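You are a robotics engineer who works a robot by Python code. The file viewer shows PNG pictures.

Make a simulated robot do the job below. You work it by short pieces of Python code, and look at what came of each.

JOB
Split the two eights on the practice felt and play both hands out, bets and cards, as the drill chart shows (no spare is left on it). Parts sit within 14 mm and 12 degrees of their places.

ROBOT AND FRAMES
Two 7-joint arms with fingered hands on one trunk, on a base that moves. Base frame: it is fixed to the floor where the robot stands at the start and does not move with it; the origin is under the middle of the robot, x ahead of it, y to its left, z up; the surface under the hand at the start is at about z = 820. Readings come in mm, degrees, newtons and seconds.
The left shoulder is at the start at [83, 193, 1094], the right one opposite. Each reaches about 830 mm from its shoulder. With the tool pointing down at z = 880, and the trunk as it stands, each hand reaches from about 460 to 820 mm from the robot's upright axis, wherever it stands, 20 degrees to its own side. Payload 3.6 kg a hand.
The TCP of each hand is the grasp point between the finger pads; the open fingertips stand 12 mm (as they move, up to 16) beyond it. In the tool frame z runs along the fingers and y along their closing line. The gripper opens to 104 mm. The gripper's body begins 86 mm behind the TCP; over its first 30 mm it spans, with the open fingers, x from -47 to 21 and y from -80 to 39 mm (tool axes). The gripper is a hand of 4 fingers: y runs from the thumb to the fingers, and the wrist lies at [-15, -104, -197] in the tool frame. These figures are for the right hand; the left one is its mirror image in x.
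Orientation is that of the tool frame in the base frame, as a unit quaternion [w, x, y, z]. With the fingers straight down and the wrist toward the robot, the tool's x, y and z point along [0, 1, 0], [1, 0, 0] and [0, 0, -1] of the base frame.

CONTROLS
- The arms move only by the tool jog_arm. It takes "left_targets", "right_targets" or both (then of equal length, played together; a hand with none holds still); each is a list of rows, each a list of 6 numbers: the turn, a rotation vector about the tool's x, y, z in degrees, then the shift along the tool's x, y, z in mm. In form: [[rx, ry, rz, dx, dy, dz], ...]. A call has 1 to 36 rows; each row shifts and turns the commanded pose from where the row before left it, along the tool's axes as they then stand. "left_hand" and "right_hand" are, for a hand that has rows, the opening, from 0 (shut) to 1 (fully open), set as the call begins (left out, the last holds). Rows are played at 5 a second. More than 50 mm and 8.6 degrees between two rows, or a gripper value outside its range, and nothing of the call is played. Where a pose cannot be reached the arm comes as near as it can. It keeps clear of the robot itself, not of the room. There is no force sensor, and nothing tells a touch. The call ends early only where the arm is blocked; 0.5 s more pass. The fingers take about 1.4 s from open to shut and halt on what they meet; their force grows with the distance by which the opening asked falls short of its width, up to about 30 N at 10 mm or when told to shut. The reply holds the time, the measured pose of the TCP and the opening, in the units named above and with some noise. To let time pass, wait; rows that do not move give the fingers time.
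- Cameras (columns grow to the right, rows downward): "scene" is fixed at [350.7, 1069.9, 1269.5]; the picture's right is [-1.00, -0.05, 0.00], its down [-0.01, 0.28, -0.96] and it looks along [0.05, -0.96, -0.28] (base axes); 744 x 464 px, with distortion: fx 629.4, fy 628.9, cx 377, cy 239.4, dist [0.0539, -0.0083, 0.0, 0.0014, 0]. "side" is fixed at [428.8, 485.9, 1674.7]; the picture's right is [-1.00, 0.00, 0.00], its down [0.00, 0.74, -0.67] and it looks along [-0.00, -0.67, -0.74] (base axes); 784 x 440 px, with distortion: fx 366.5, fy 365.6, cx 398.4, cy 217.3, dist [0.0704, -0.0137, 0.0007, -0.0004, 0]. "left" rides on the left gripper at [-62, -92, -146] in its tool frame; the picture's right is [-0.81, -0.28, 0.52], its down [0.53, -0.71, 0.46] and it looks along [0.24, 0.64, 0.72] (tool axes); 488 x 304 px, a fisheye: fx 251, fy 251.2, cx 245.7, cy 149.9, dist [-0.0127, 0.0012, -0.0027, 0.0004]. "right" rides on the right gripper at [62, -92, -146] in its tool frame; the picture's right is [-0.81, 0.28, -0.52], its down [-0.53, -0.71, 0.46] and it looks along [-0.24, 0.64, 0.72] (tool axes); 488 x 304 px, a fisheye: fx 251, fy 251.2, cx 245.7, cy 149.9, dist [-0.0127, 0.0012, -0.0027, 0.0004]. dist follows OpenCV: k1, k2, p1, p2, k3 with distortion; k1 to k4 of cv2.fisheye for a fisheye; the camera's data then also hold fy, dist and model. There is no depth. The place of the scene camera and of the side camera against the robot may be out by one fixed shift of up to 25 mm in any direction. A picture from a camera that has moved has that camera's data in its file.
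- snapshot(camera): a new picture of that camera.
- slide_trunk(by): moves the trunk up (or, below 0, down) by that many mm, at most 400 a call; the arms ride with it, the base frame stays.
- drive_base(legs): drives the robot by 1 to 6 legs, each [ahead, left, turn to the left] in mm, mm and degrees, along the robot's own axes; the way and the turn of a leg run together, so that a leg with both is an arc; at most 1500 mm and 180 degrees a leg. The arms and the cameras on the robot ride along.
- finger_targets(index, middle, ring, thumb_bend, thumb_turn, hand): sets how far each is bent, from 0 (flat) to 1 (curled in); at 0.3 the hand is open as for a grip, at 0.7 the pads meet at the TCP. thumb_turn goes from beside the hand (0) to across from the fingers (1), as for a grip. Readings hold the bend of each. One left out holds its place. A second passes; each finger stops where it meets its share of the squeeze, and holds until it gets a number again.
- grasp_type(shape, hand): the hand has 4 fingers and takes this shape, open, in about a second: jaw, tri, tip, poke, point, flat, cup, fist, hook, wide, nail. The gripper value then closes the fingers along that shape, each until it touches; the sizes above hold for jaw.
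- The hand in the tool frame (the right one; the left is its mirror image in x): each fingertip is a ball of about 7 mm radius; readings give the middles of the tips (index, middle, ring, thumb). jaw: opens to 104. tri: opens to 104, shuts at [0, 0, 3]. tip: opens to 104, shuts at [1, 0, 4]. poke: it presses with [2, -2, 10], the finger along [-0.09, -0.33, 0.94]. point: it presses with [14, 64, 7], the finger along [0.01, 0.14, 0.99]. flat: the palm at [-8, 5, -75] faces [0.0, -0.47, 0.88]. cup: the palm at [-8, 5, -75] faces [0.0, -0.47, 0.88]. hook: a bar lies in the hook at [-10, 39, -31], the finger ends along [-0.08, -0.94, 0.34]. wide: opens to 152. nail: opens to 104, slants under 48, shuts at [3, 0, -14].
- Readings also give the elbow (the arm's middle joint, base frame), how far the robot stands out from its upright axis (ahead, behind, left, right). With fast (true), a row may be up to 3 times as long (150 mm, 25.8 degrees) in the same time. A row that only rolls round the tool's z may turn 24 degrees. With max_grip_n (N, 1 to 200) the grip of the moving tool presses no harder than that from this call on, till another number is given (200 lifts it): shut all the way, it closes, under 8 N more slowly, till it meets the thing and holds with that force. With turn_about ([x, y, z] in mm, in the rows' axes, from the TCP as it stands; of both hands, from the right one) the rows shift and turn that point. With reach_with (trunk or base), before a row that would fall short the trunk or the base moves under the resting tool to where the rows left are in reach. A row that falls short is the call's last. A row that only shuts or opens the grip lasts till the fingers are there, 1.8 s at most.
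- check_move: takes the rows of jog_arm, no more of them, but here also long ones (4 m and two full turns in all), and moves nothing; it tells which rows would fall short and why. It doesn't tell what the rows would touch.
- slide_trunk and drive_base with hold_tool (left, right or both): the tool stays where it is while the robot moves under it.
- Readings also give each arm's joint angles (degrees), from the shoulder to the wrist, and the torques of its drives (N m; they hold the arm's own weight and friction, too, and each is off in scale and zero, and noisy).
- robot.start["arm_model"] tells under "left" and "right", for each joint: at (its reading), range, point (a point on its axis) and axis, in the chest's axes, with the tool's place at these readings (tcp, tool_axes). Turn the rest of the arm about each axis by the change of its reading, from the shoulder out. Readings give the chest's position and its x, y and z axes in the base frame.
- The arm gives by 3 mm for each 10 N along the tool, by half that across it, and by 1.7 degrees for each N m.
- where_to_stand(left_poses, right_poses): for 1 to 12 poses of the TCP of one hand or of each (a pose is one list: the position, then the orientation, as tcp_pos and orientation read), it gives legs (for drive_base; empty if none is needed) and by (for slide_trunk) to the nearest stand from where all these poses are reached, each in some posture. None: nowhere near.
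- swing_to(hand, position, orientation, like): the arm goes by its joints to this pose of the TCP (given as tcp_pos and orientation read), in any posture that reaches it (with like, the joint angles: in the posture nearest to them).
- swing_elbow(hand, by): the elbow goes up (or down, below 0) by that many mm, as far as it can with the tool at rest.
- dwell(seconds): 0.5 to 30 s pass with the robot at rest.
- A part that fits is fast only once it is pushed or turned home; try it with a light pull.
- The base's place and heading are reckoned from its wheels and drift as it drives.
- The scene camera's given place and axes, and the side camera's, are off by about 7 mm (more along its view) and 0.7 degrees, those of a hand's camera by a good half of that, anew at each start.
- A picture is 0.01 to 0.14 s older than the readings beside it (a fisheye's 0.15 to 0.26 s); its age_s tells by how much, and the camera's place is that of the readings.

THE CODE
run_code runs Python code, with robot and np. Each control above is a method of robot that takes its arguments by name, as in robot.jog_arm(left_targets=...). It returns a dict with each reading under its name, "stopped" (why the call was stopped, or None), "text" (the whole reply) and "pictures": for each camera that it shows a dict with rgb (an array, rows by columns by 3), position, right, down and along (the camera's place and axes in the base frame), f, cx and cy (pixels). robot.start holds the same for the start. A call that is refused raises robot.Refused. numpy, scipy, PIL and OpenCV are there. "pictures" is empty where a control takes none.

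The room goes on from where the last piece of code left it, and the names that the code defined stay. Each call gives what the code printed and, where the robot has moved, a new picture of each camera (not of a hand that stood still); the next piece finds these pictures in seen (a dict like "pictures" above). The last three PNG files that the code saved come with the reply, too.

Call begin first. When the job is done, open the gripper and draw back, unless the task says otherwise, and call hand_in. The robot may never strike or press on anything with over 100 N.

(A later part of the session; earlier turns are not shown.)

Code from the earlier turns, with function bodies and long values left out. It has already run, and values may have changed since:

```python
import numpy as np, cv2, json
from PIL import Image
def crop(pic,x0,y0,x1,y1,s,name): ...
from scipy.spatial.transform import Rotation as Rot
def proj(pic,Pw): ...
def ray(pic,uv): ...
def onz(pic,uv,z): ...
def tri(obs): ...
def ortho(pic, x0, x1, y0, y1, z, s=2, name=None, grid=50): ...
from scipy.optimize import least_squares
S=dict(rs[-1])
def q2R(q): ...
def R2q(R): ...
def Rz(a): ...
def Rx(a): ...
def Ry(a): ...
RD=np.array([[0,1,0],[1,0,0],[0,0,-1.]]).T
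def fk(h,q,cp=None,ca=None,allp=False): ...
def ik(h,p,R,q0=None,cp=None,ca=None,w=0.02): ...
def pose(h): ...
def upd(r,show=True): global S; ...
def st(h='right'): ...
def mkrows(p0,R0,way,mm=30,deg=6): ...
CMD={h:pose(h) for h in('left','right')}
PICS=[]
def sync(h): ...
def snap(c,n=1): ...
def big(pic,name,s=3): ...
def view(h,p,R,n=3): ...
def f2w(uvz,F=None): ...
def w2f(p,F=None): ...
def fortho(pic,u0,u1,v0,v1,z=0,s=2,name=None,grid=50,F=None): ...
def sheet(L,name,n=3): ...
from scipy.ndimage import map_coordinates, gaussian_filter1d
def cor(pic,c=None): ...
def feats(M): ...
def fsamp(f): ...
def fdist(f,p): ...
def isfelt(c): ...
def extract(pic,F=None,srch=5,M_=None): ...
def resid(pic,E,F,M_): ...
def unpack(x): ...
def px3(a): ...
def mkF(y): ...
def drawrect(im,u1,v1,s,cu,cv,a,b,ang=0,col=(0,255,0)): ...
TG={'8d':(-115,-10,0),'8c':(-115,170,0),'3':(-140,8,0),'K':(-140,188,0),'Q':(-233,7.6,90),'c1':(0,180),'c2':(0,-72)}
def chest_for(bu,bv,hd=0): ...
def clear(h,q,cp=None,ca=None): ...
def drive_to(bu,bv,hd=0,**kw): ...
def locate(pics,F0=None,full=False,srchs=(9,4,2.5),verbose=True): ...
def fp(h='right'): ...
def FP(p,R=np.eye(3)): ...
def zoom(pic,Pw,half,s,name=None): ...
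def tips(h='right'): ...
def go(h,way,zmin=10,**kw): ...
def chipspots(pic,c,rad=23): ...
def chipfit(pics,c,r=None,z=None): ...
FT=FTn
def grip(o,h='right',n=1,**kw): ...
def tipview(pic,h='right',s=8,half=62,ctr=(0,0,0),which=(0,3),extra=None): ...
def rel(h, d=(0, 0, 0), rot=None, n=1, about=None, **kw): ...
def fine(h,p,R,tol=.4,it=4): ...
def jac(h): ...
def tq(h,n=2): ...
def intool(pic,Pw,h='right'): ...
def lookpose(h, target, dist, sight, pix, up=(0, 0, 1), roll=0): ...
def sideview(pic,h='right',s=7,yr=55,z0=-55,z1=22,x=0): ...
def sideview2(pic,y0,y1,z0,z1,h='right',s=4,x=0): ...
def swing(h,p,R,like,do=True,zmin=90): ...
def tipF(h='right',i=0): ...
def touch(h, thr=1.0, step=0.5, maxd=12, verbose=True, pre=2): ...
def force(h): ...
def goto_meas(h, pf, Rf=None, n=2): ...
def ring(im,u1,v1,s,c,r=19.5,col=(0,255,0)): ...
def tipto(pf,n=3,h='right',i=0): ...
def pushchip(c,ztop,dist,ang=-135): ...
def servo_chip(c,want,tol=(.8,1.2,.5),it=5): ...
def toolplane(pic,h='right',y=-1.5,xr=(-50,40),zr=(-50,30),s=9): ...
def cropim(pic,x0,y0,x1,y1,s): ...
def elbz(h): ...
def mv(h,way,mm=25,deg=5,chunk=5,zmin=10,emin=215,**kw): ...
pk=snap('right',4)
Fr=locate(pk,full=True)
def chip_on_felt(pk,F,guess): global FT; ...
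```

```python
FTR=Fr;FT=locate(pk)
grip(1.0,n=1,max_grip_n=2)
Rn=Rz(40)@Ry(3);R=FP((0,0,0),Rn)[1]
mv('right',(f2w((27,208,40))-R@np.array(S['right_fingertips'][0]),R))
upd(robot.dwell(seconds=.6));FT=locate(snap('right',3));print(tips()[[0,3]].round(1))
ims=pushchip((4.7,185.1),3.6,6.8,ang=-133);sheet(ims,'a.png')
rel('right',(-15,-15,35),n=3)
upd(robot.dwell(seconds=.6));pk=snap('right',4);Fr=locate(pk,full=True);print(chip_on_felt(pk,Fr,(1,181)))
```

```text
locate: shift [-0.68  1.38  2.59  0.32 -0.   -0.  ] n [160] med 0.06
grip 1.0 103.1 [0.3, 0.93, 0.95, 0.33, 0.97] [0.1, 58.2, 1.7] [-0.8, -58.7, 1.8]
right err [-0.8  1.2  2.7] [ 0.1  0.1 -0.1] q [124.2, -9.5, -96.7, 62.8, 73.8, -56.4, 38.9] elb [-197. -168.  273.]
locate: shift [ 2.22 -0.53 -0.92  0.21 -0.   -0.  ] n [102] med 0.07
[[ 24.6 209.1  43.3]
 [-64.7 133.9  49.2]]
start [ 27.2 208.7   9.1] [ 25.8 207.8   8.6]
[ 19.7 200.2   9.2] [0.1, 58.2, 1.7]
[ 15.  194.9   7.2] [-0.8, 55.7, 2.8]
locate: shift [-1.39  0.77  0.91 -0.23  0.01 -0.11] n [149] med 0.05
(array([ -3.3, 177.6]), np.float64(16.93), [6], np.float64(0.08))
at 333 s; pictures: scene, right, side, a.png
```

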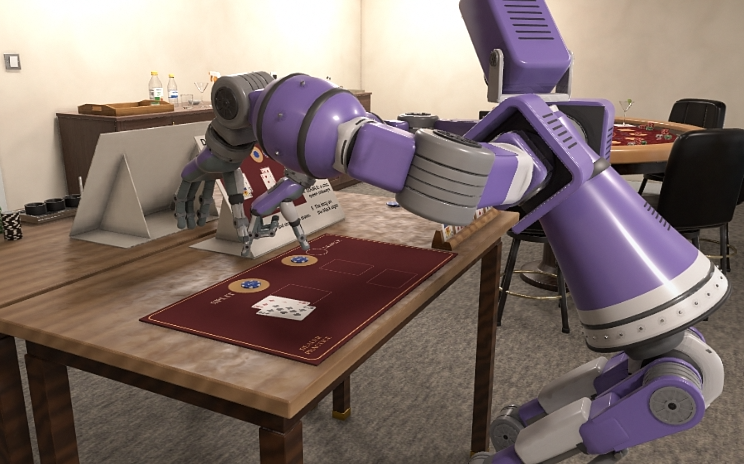

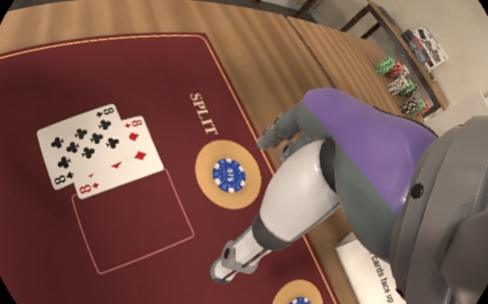

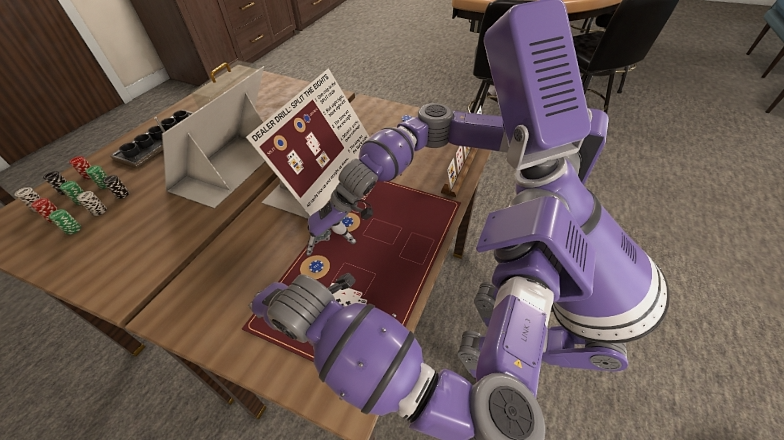

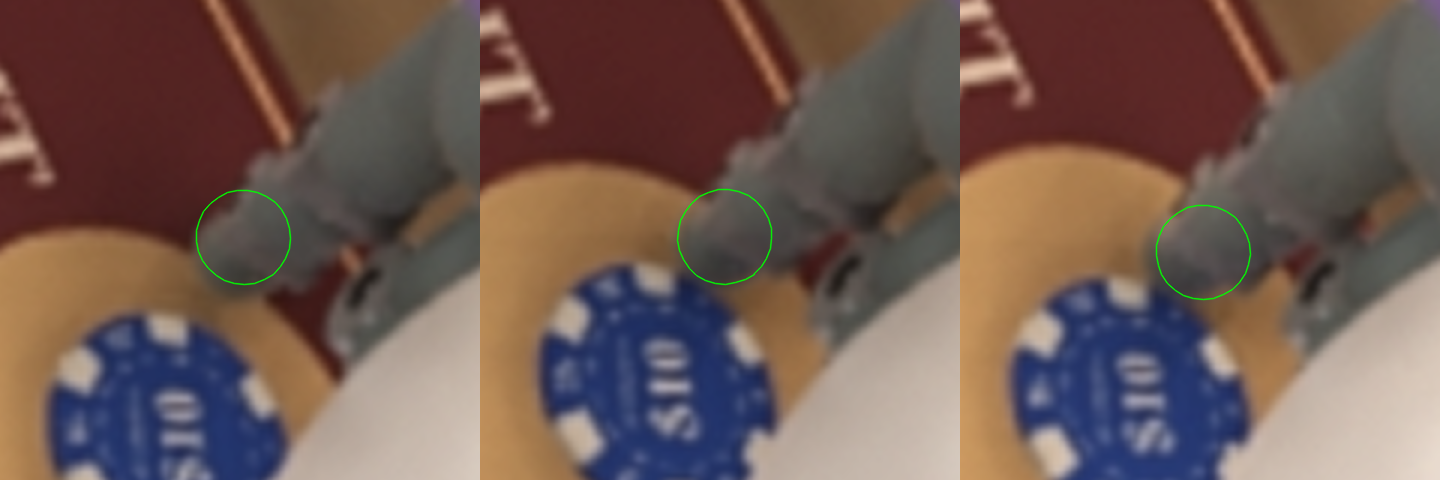

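```python
def cardedges(pc,F,c,srch,z=.4,a=44.2,b=31.6):
    im=pc['rgb'].astype(float);H,W=im.shape[:2];t=np.arange(-srch-3,srch+3.01,.25);out=[]
    R2=Rz(c[2])[:2,:2]
    for n,L,d in(((1,0),b,a),((-1,0),b,a),((0,1),a,b),((0,-1),a,b)):
        n=np.array(n,float);tg=np.array([-n[1],n[0]])
        for s in np.arange(-L+5,L-4,2.):
            pp=(n*d+tg*s+t[:,None]*n)@R2.T+c[:2];u=proj(pc,f2w(np.c_[pp,np.full(len(t),z)],F))
            if u.min()<3 or u[:,0].max()>W-4 or u[:,1].max()>H-4: continue
            col=np.stack([map_coordinates(im[...,k],[u[:,1],u[:,0]],order=1) for k in range(3)],-1)
            g=gaussian_filter1d(col[:,1],2);dd=-np.gradient(g);k=12+np.argmax(dd[12:-12]);i,j=k-11,k+11
            if not(col[j,0]>1.35*col[j,1] and col[j,1]<.62*col[i,1] and col[i,1]>95 and col[i,0]<1.3*col[i,1]): continue
            w=np.clip(dd[i:j+1]-.3*dd[k],0,None);tt=(w*t[i:j+1]).sum()/w.sum()
            out.append(np.r_[(n*d+tg*s+tt*n)@R2.T+c[:2],n])
    return np.array(out).reshape(-1,4)
def cardfit(pk,F,c,srchs=(7,3,2),z=.4):
    pc=cor(pk);c=np.array(c,float);g=0
    for s in srchs:
        E=cardedges(pc,F,c,s,z);c0=c.copy()
        def fun(y):
            l=(E[:,:2]-y[:2])@Rz(y[2])[:2,:2];return np.r_[(l*E[:,2:]).sum(1)-np.where(E[:,2]!=0,44.2,31.6)-y[3],(y[:3]-c0)*.02,(y[3]-.3)*4]
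        r=least_squares(fun,np.r_[c,.3],loss='cauchy',f_scale=.4);c=r.x[:3];g=r.x[3]
    good=np.abs(r.fun[:len(E)])<.8
    return c,[int((good&(E[:,2]==n[0])&(E[:,3]==n[1])).sum()) for n in((1,0),(-1,0),(0,1),(0,-1))]
CARD={'8d':np.array([-113.,234,-2.5]),'8c':np.array([-138.,251,-7.5])}
def survey(pk,names,box=(-290,60,-110,320),s=3,name='a.png',srchs=(7,3,2),F=None):
    F=F or locate(pk,full=True);im=fortho(cor(pk),*box,.4,s,F=F,grid=0)
    for k in names:
        c,n=cardfit(pk,F,CARD[k],srchs);CARD[k]=c;print(k,c.round(1),n,'off target',(c-TG[k]).round(1))
        drawrect(im,box[1],box[3],s,c[0],c[1],44.2,31.6,c[2])
    if name: Image.fromarray(im).save(name)
    return F
survey(pk,['8d','8c'],box=(-200,60,100,320),s=4);FTR=FT
mv('right',FP((-100,-150,170),Rz(25)))
upd(robot.finger_targets(hand='left',index=.3,middle=.3,ring=.3,thumb_bend=0.0));upd(robot.dwell(seconds=1.5));print(S['left_bend'],S['left_fingertips'])
```

```text
locate: shift [-1.39  0.77  0.91 -0.23  0.01 -0.11] n [149] med 0.05
8d [-114.3  234.     3.1] [28, 6, 10, 40] off target [  0.7 244.    3.1]
8c [-138.2  251.7    8.1] [12, 28, 40, 10] off target [-23.2  81.7   8.1]
right err [2.8 0.3 2.1] [ 0.1 -0.2  0.4] q [132.8, 51.7, -80.9, 123.6, 77.1, -75.2, 49.0] elb [-293. -470.  310.]
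[0.3, 0.3, 0.3, 0.0, 0.99] [[-7.0, 58.4, 2.7], [11.0, 59.3, 3.8], [27.9, 59.8, -0.1], [2.7, -77.6, -6.8]]
at 339 s; pictures: scene, right, left, side, a.png
```

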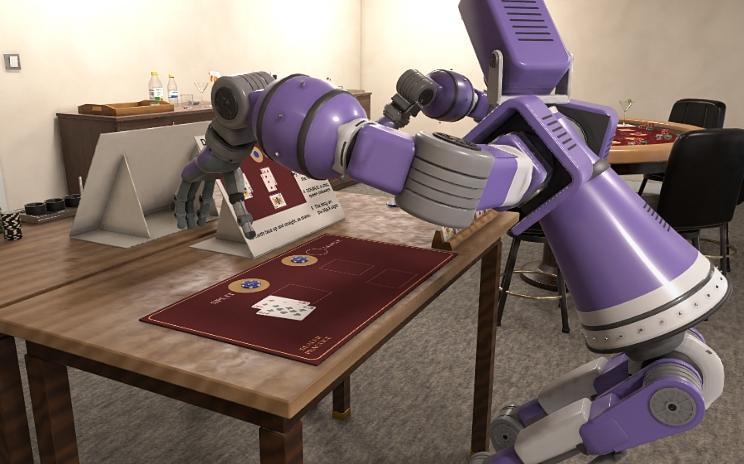

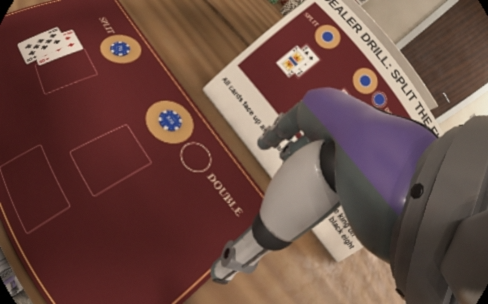

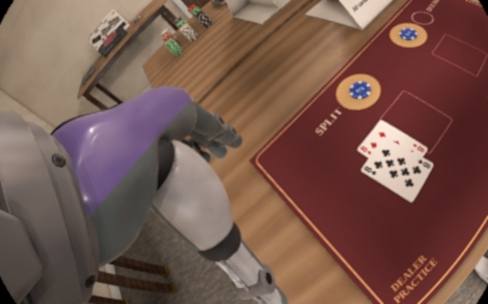

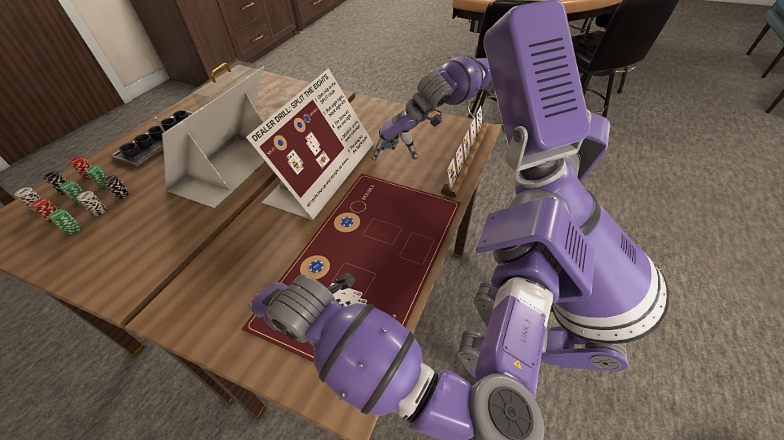

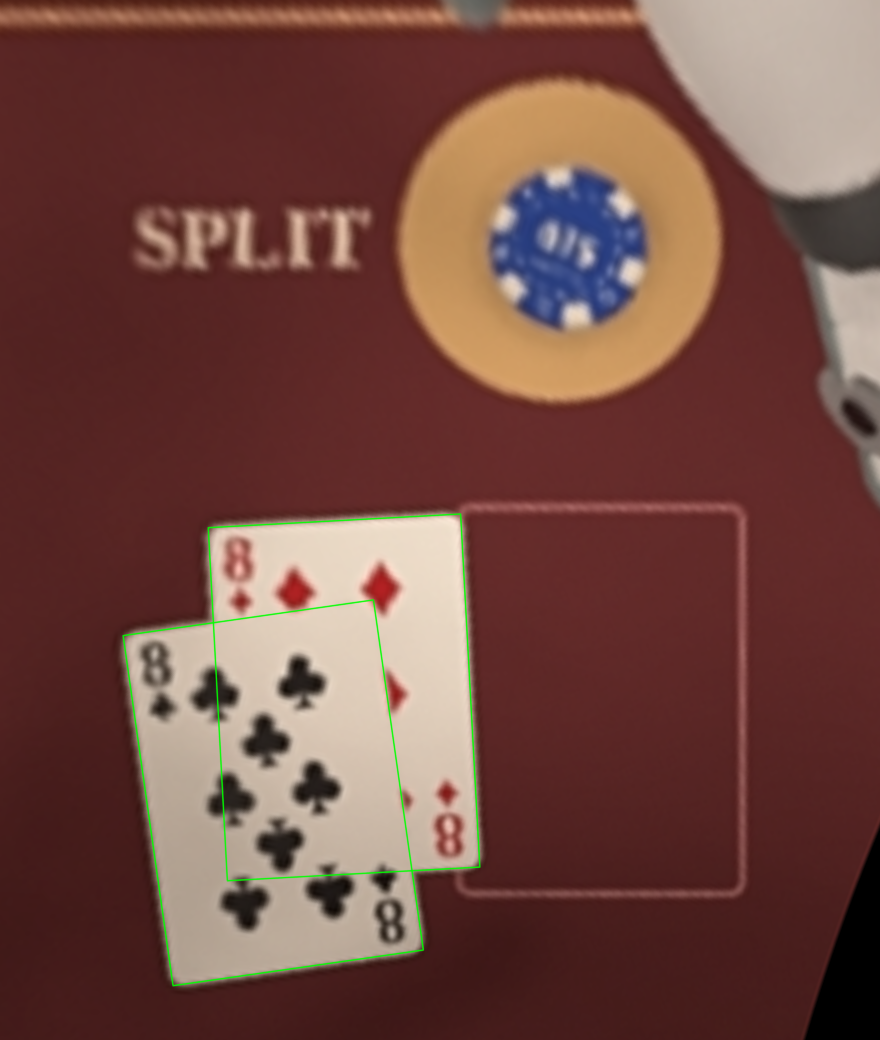

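```python
def padmid(h): t=np.array(S[h+'_fingertips']);return (t[0]+t[1])/2
def padR(h,yaw,tilt=0):
    t=np.array(S[h+'_fingertips']);d=t[1]-t[0];a=np.degrees(np.arctan(d[2]/d[0]))
    return FT['R']@Rz(yaw)@Ry(tilt)@RD@Ry(a)
def padF(h): p,R=pose(h);return w2f(p+R@padmid(h))
def relocate(h,**kw):
    global FT
    upd(robot.dwell(seconds=.5));pk=snap(h,3);FT=locate(pk,**kw);return pk
def pad_down(h,pt,yaw,tilt=0,press=1.5,thr=1.3,z0=0.5):
    R=padR(h,yaw,tilt);mv(h,(f2w((pt[0],pt[1],40))-R@padmid(h),R));pk=relocate(h)
    rel(h,np.array([pt[0],pt[1],20])-padF(h),n=3);pk=relocate(h)
    rel(h,np.array([pt[0],pt[1],z0+7+4.5])-padF(h),n=3);print('tips',tips(h).round(1).tolist())
    touch(h,thr,maxd=8);rel(h,(0,0,-press));upd(robot.dwell(seconds=.5));print('F',force(h),'tips',tips(h).round(1).tolist(),S[h+'_fingertips'][:2],S[h+'_bend'])
upd(robot.jog_arm(left_targets=[[0]*6],max_grip_n=2));print(S['left_bend'])
mv('left',FP((-170,280,110),Rz(5)))
pad_down('left',(-137,250),5)
pk=snap('left',3);survey(pk,['8d','8c'],box=(-220,40,120,340),s=4);
```

```text
[0.3, 0.3, 0.3, 0.0, 1.0]
left err [-0.9 -2.8  0.1] [-0.   0.1  0.1] q [71.2, 102.3, -34.1, 138.9, 70.1, -61.9, 55.6] elb [-509.  451.  324.]
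CHECK: left hand would fall short: row 2 (row 2: joint 4 at its end (1 is at the shoulder); short by 39.0 mm and 2.0 degrees; the last pose is in reach with the trunk moved by 100.0 mm; with reach_with the robot looks for a place from which the rows are in reach)
left fingertips at the last pose, as now bent (base frame): [[545.0, 23.0, 863.0], [552.0, 38.0, 863.0], [558.0, 54.0, 868.0], [416.0, 65.0, 873.0]]
Traceback (most recent call last):
  File "code56", line 17, in <module>
    pad_down('left',(-137,250),5)
    ~~~~~~~~^^^^^^^^^^^^^^^^^^^^^
  File "code56", line 11, in pad_down
    R=padR(h,yaw,tilt);mv(h,(f2w((pt[0],pt[1],40))-R@padmid(h),R));pk=relocate(h)
                       ~~^^^^^^^^^^^^^^^^^^^^^^^^^^^^^^^^^^^^^^^^^
  File "code53", line 11, in mv
    if 'every row is in reach' not in c['text']: print('CHECK:',c['text']);raise Exception('not in reach')
                                                                           ^^^^^^^^^^^^^^^^^^^^^^^^^^^^^^^
Exception: not in reach
at 342 s; pictures: scene, left, side
```

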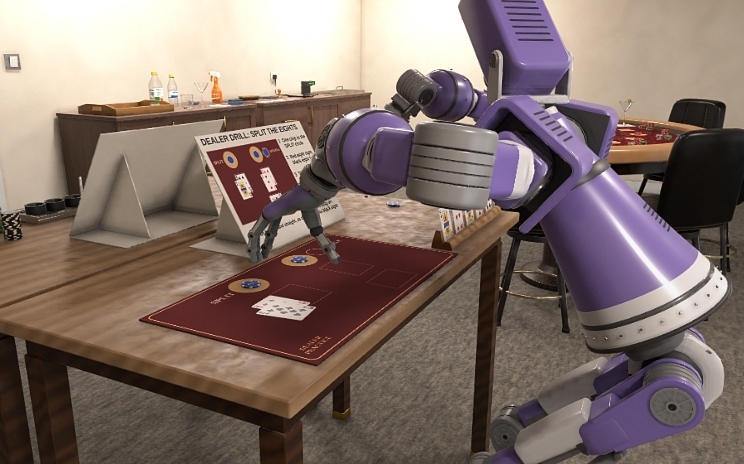

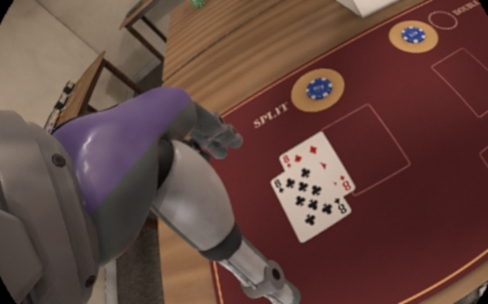

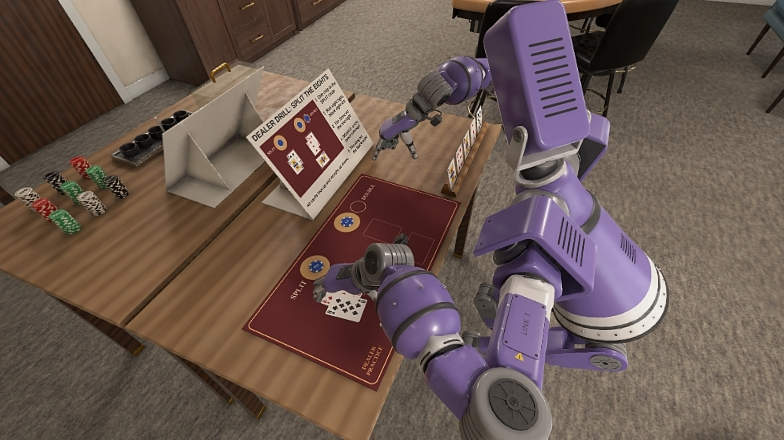

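```python
mv('left',FP((-170,300,100),Rz(-50)))
pad_down('left',(-137,250),-50)
pk=snap('left',3);survey(pk,['8d','8c'],box=(-220,40,120,340),s=4);
```

```text
left err [ 0.3 -1.1 -1.1] [-0.2 -0.3  0.1] q [77.1, 100.5, -44.7, 116.0, 118.8, -55.5, -38.6] elb [-507.  455.  310.]
left err [-2.9  0.8  0.7] [-0.4  0.1  0.1] q [72.8, 102.3, -52.2, 121.2, 112.9, -41.8, -39.9] elb [-514.  454.  314.]
locate: shift [-1.    1.16 -2.48 -0.24  0.    0.  ] n [135] med 0.09
locate: shift [ 0.55 -0.63  1.09 -0.    0.    0.  ] n [113] med 0.1
tips [[-143.7, 242.9, 10.1], [-129.3, 253.9, 10.1], [-116.3, 264.3, 15.0], [-231.6, 346.2, 19.5]]
[(11.9, 13.1, 0.3), (11.4, 13.0, 0.4), (10.9, 11.0, 0.8), (10.4, 11.2, 0.4), (9.9, 10.8, 0.3), (9.4, 10.8, 0.2), (8.9, 10.7, 1.7)]
F 3.0 tips [[-141.1, 244.4, 9.0], [-125.3, 252.2, 10.8], [-114.6, 265.0, 14.1], [-230.1, 346.7, 16.9]] [[-5.9, 58.2, 2.8], [11.3, 62.5, 2.2]] [0.32, 0.28, 0.3, 0.0, 0.98]
locate: shift [ 0.12  0.68 -1.54  0.02 -0.07  0.15] n [92] med 0.09
8d [-114.4  233.7    2.7] [1, 6, 0, 30] off target [  0.6 243.7   2.7]
8c [-137.9  251.5    8.1] [1, 28, 20, 7] off target [-22.9  81.5   8.1]
at 358 s; pictures: scene, left, side, a.png
```

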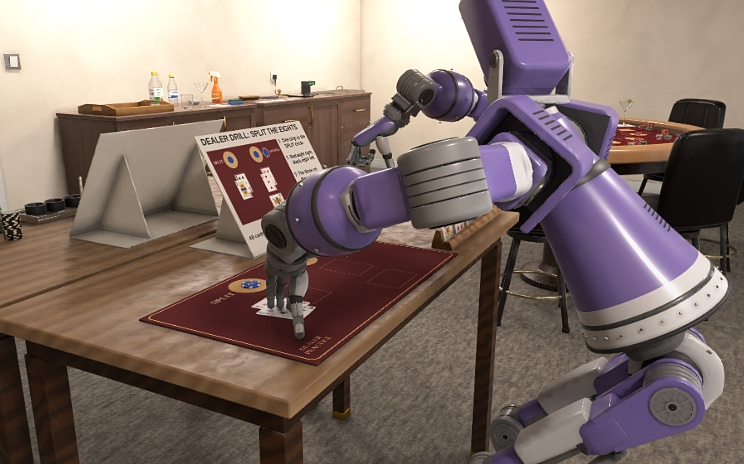

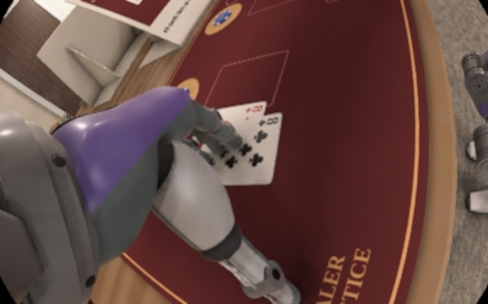

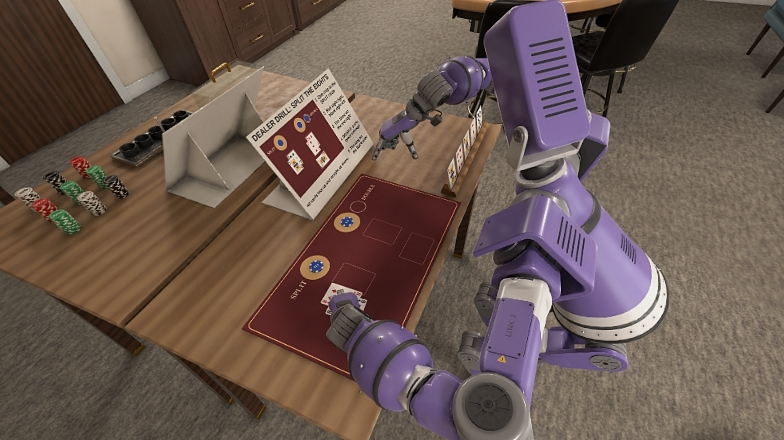

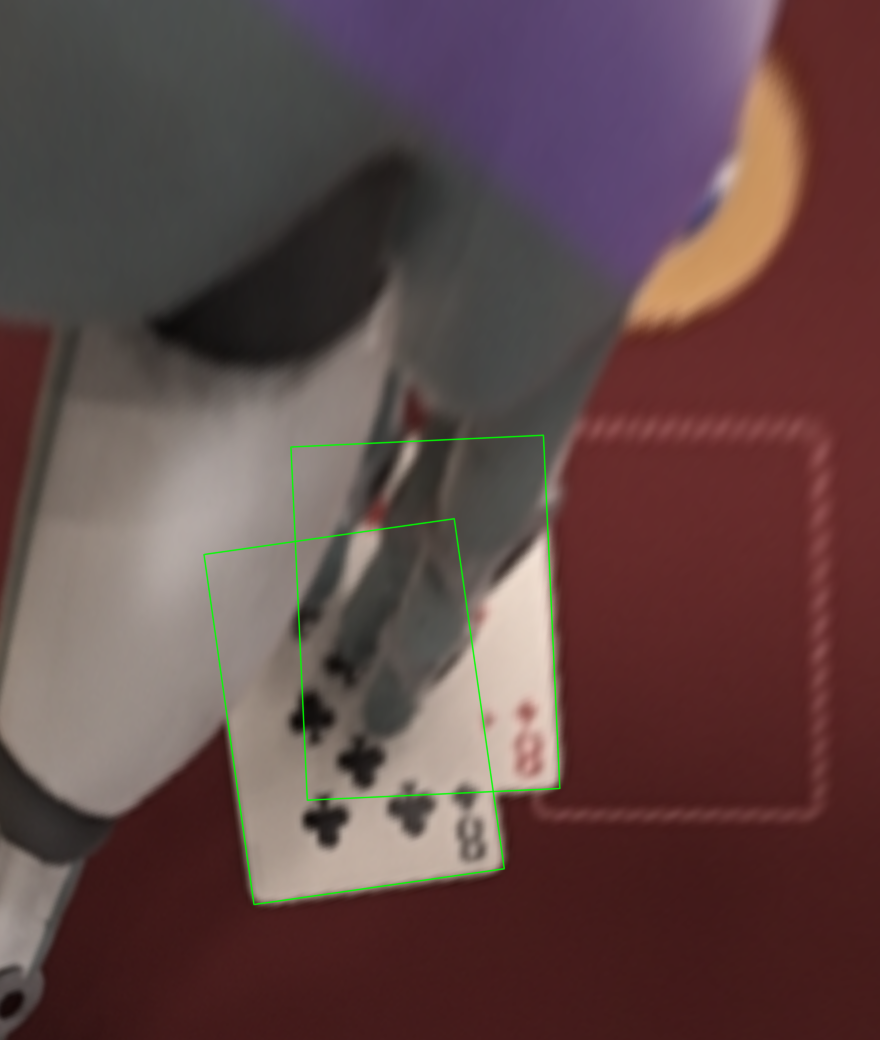

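```python
rel('left',(0,25,0),n=8);upd(robot.dwell(seconds=.6));print('F',force('left'),tips('left').round(1).tolist(),S['left_fingertips'][:2],S['left_bend'])
pk=snap('left',3);F=locate(pk,full=True)
sheet([fortho(cor(pk),-220,-40,180,360,.4,4,F=F,grid=20),fortho(cor(snap('right',3)),-220,-40,180,360,.4,4,F=locate(PICS[-1],full=True),grid=20)],'a.png',2)
```

```text
F 0.5 [[-140.8, 267.7, 9.4], [-124.5, 273.8, 11.4], [-114.6, 289.5, 12.3], [-229.9, 371.4, 15.9]] [[-6.3, 59.5, 0.8], [10.2, 65.4, -0.2]] [0.32, 0.27, 0.3, 0.0, 0.98]
locate: shift [-1.51  1.02 -0.91 -0.07  0.01  0.11] n [92] med 0.07
locate: shift [-1.96  0.01  1.46 -0.13 -0.01 -0.06] n [319] med 0.07
at 361 s; pictures: scene, left, side, a.png
```

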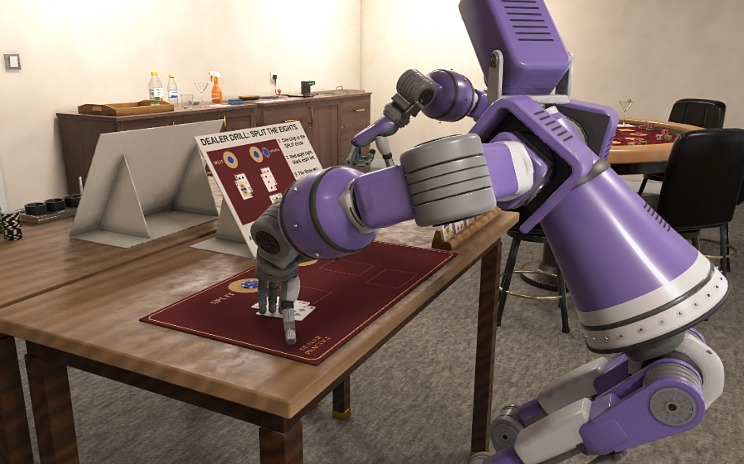

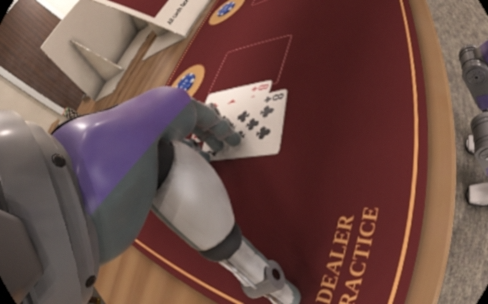

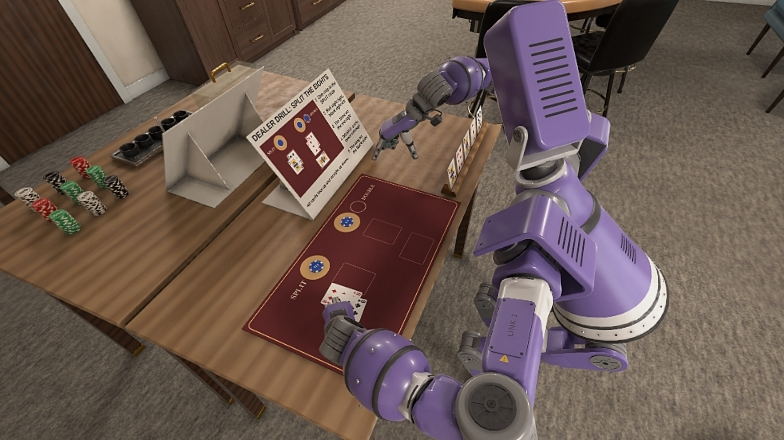

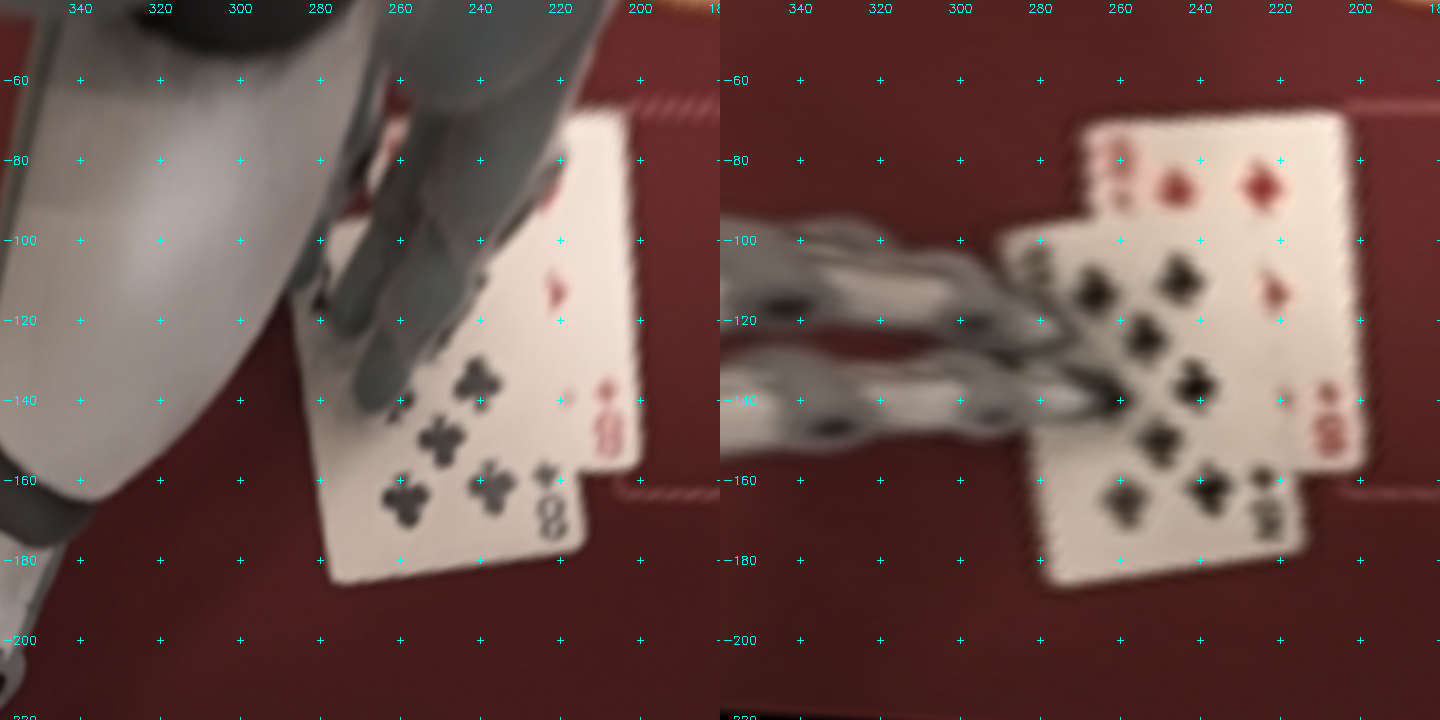

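```python
rel('left',(0,0,12),n=2);upd(robot.dwell(seconds=.7));print(S['left_fingertips'],S['left_bend'])
upd(robot.jog_arm(left_targets=[[0]*6],max_grip_n=200))
upd(robot.finger_targets(hand='left',index=.3,middle=.3,ring=.3));upd(robot.dwell(seconds=1));print(S['left_fingertips'],S['left_bend'])
pk=snap('left',3);im=tipview(pk,'left',ctr=(0,58,0),half=35,s=10,which=(0,1,2))
rel('left',np.array([-137,250,padF('left')[2]])-padF('left'),n=4)
rel('left',(0,0,13-padF('left')[2]),n=3);touch('left',1.0,maxd=8)
for i in range(5):
    rel('left',(0,0,-.7));upd(robot.dwell(seconds=.5));print('F',force('left'),tips('left')[:3,2].round(1),S['left_fingertips'][:2],S['left_bend'][:3])
    if force('left')>4: break
sheet([im,tipview(snap('left',3),'left',ctr=(0,58,0),half=35,s=10,which=(0,1,2))],'a.png',2)
```

```text
[[-5.6, 55.8, 1.6], [10.1, 64.0, 0.8], [27.9, 59.8, -0.1], [-6.7, -77.2, -7.4]] [0.35, 0.27, 0.3, 0.0, 0.98]
[[-6.0, 56.0, 4.2], [10.7, 59.7, 4.3], [27.9, 59.8, -0.1], [1.9, -77.5, -7.5]] [0.32, 0.3, 0.3, 0.0, 1.0]
[(16.1, 15.8, 0.1), (15.6, 16.0, 0.2), (15.1, 16.0, 0.1), (14.6, 15.1, 0.2), (14.1, 13.6, 0.3), (13.6, 14.2, 1.8)]
F 2.4 [11.4 11.3 16.5] [[-5.7, 55.9, 3.0], [11.0, 56.3, 4.1]] [0.31, 0.32, 0.3]
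F 4.5 [10.3  9.6 15.9] [[-6.3, 57.5, 3.5], [16.2, 54.6, 5.5]] [0.31, 0.33, 0.3]
at 378 s; pictures: scene, left, side, a.png
```

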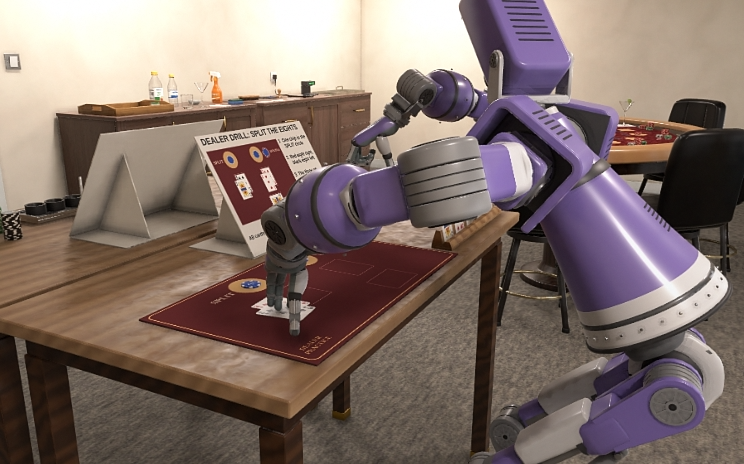

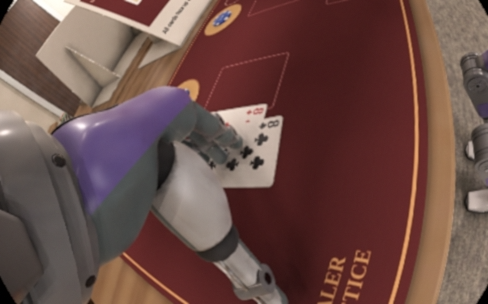

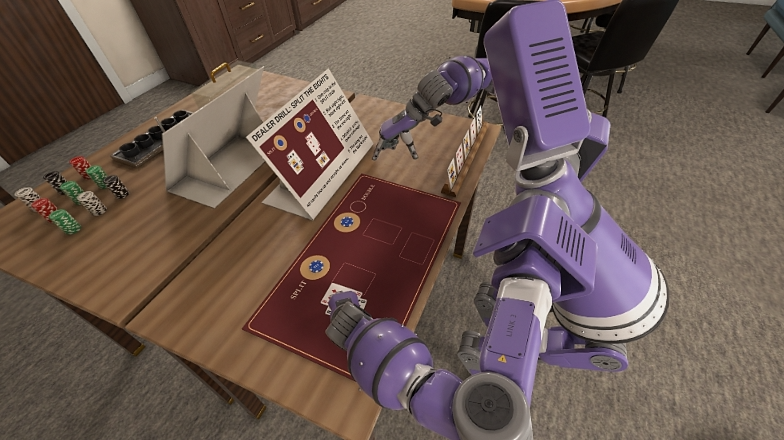

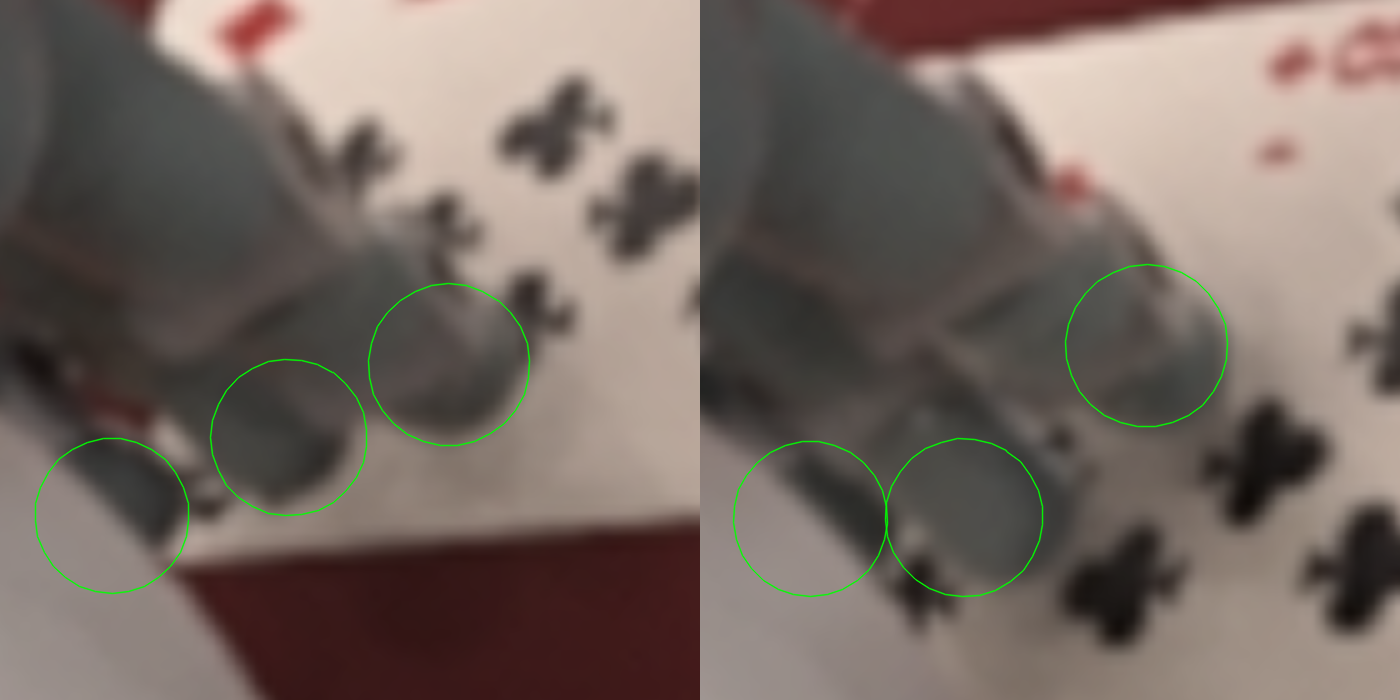

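```python
def both(box=(-220,-40,180,360),s=4,name='a.png'):
    ims=[]
    for h in('left','right'):
        pk=snap(h,3);F=locate(pk,full=True,verbose=False);ims.append(fortho(cor(pk),*box,.4,s,F=F,grid=20))
    if name: sheet(ims,name,2)
    return ims
i0=both(name=None)
for i in range(2):
    rel('left',(0,10,0),n=4);upd(robot.dwell(seconds=.5));print('F',force('left'),tips('left')[:3].round(1).tolist(),S['left_fingertips'][:2],S['left_bend'])
sheet(i0+both(name=None),'a.png',2)
```

```text
F 3.5 [[-140.4, 252.6, 10.7], [-129.9, 264.1, 11.3], [-115.1, 273.9, 16.2]] [[-5.7, 59.5, 2.5], [9.8, 57.6, 2.9]] [0.3, 0.31, 0.3, 0.0, 1.0]
F 0.9 [[-140.3, 263.7, 10.4], [-124.8, 273.5, 10.9], [-115.2, 285.7, 15.1]] [[-5.7, 59.5, 2.5], [12.5, 62.1, 3.1]] [0.3, 0.29, 0.3, 0.0, 1.0]
at 382 s; pictures: scene, left, side, a.png
```

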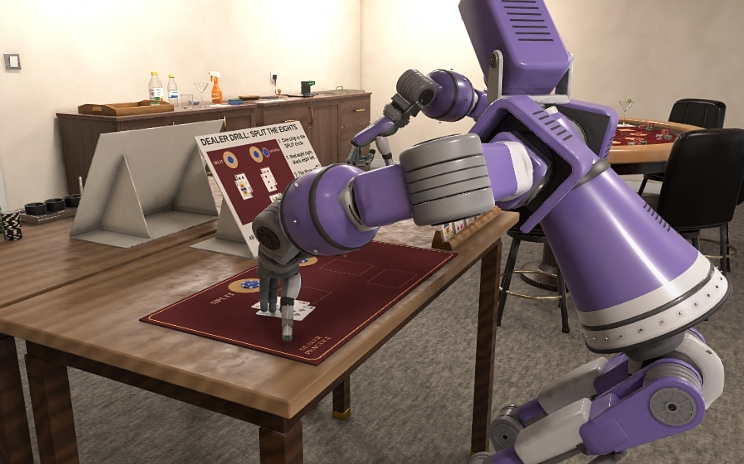

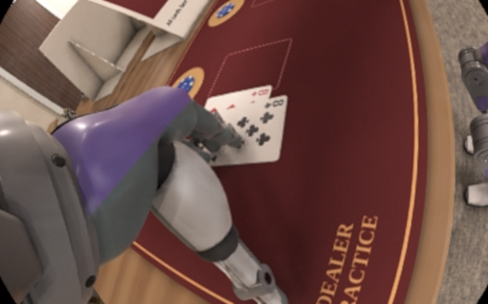

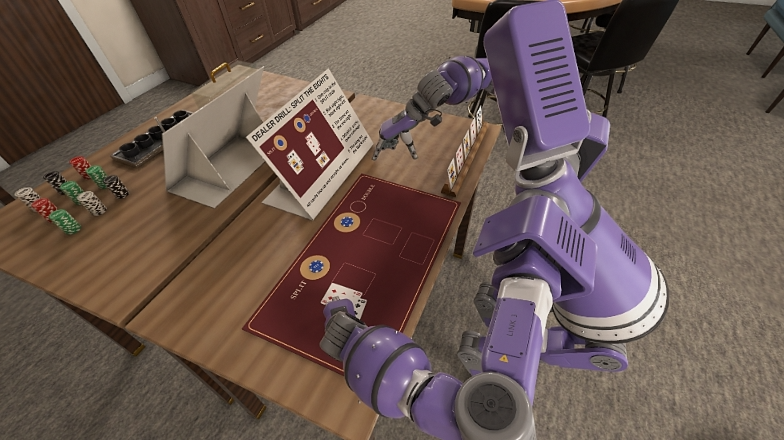

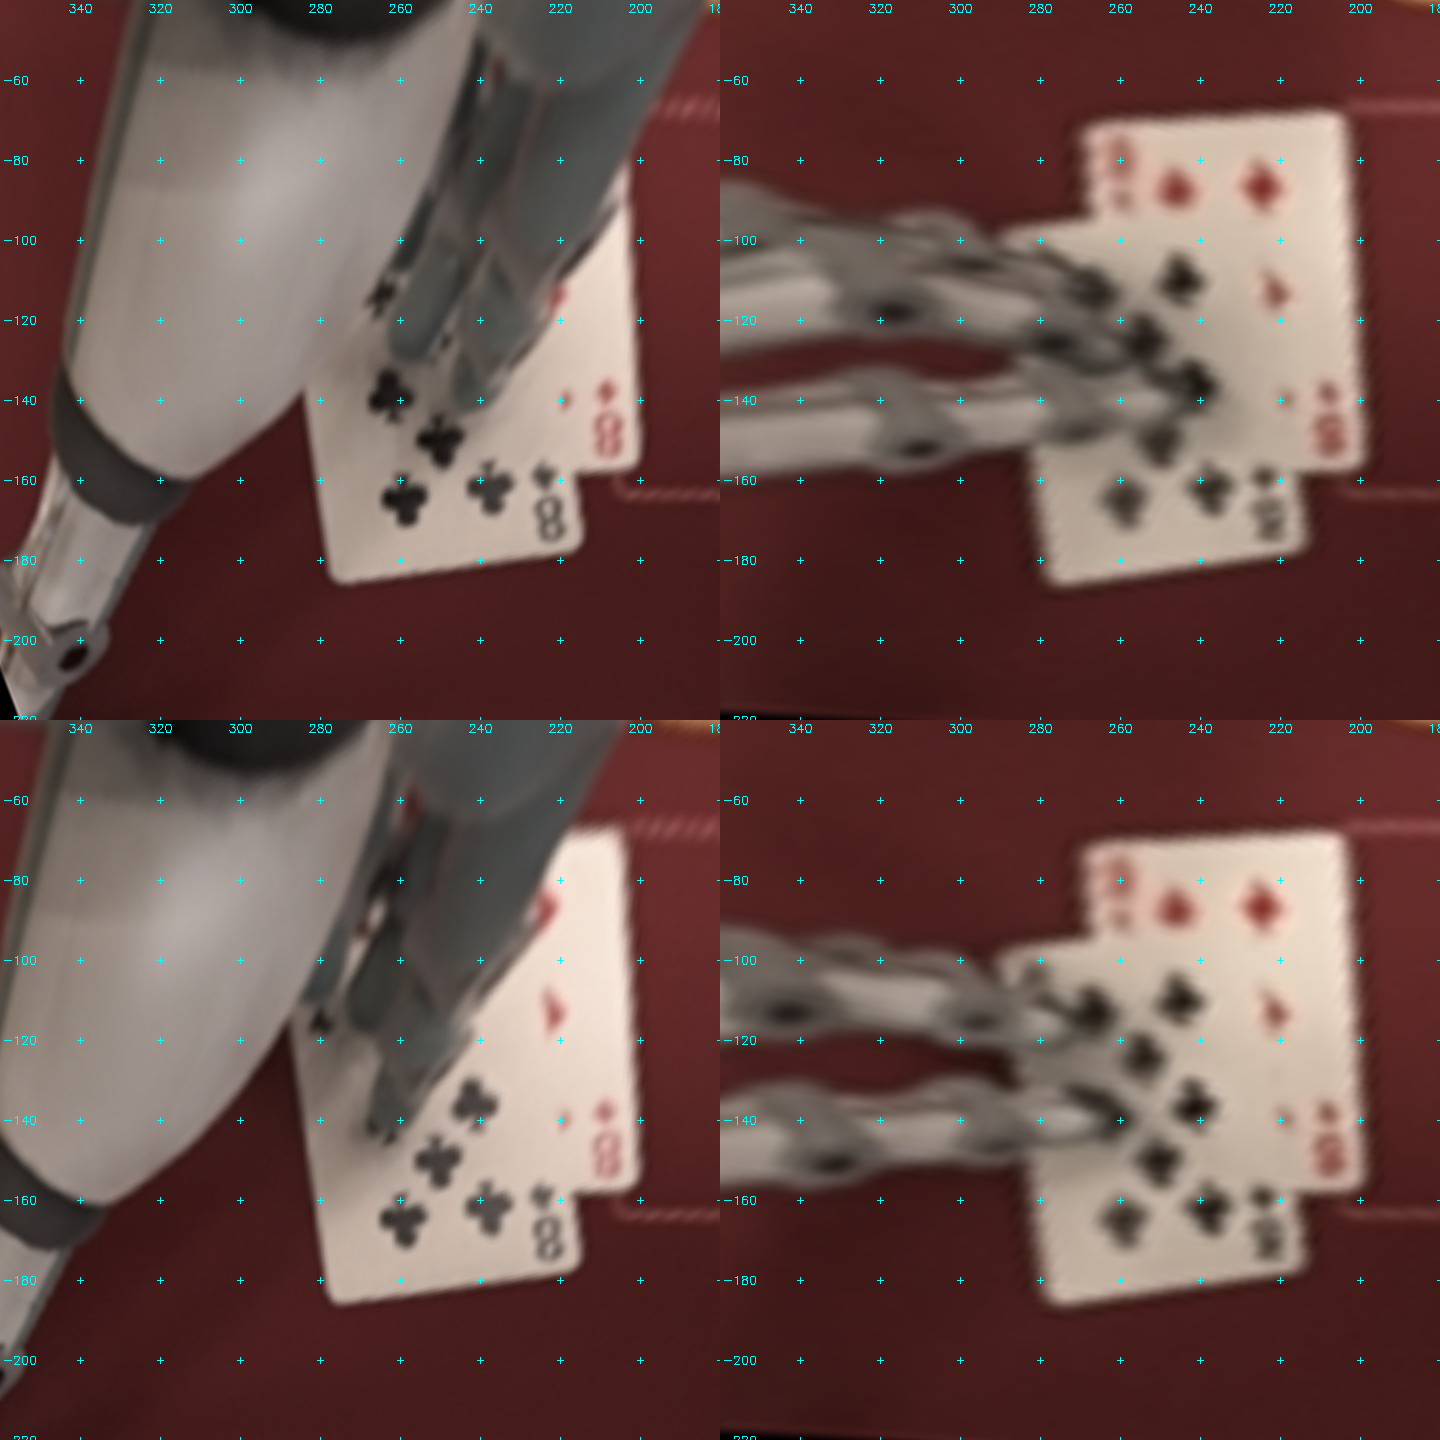

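```python
rel('left',(0,0,60),n=4)
upd(robot.grasp_type(shape='flat',hand='left'));upd(robot.dwell(seconds=1.2));print(S['left_fingertips'],S['left_bend'],S['left_opening'])
pt=f2w(padF('left'))
sheet([zoom(snap('right',4),pt,50,6)[0],zoom(snap('scene',4),pose('left')[0],60,5)[0]],'a.png',2)
```

```text
[[-12.8, 95.9, -23.9], [10.6, 105.2, -19.8], [32.4, 96.9, -24.4], [-40.9, 56.4, -47.4]] [0.0, 0.0, 0.0, 0.7, 0.0] 0.0
at 385 s; pictures: scene, left, side, a.png
```

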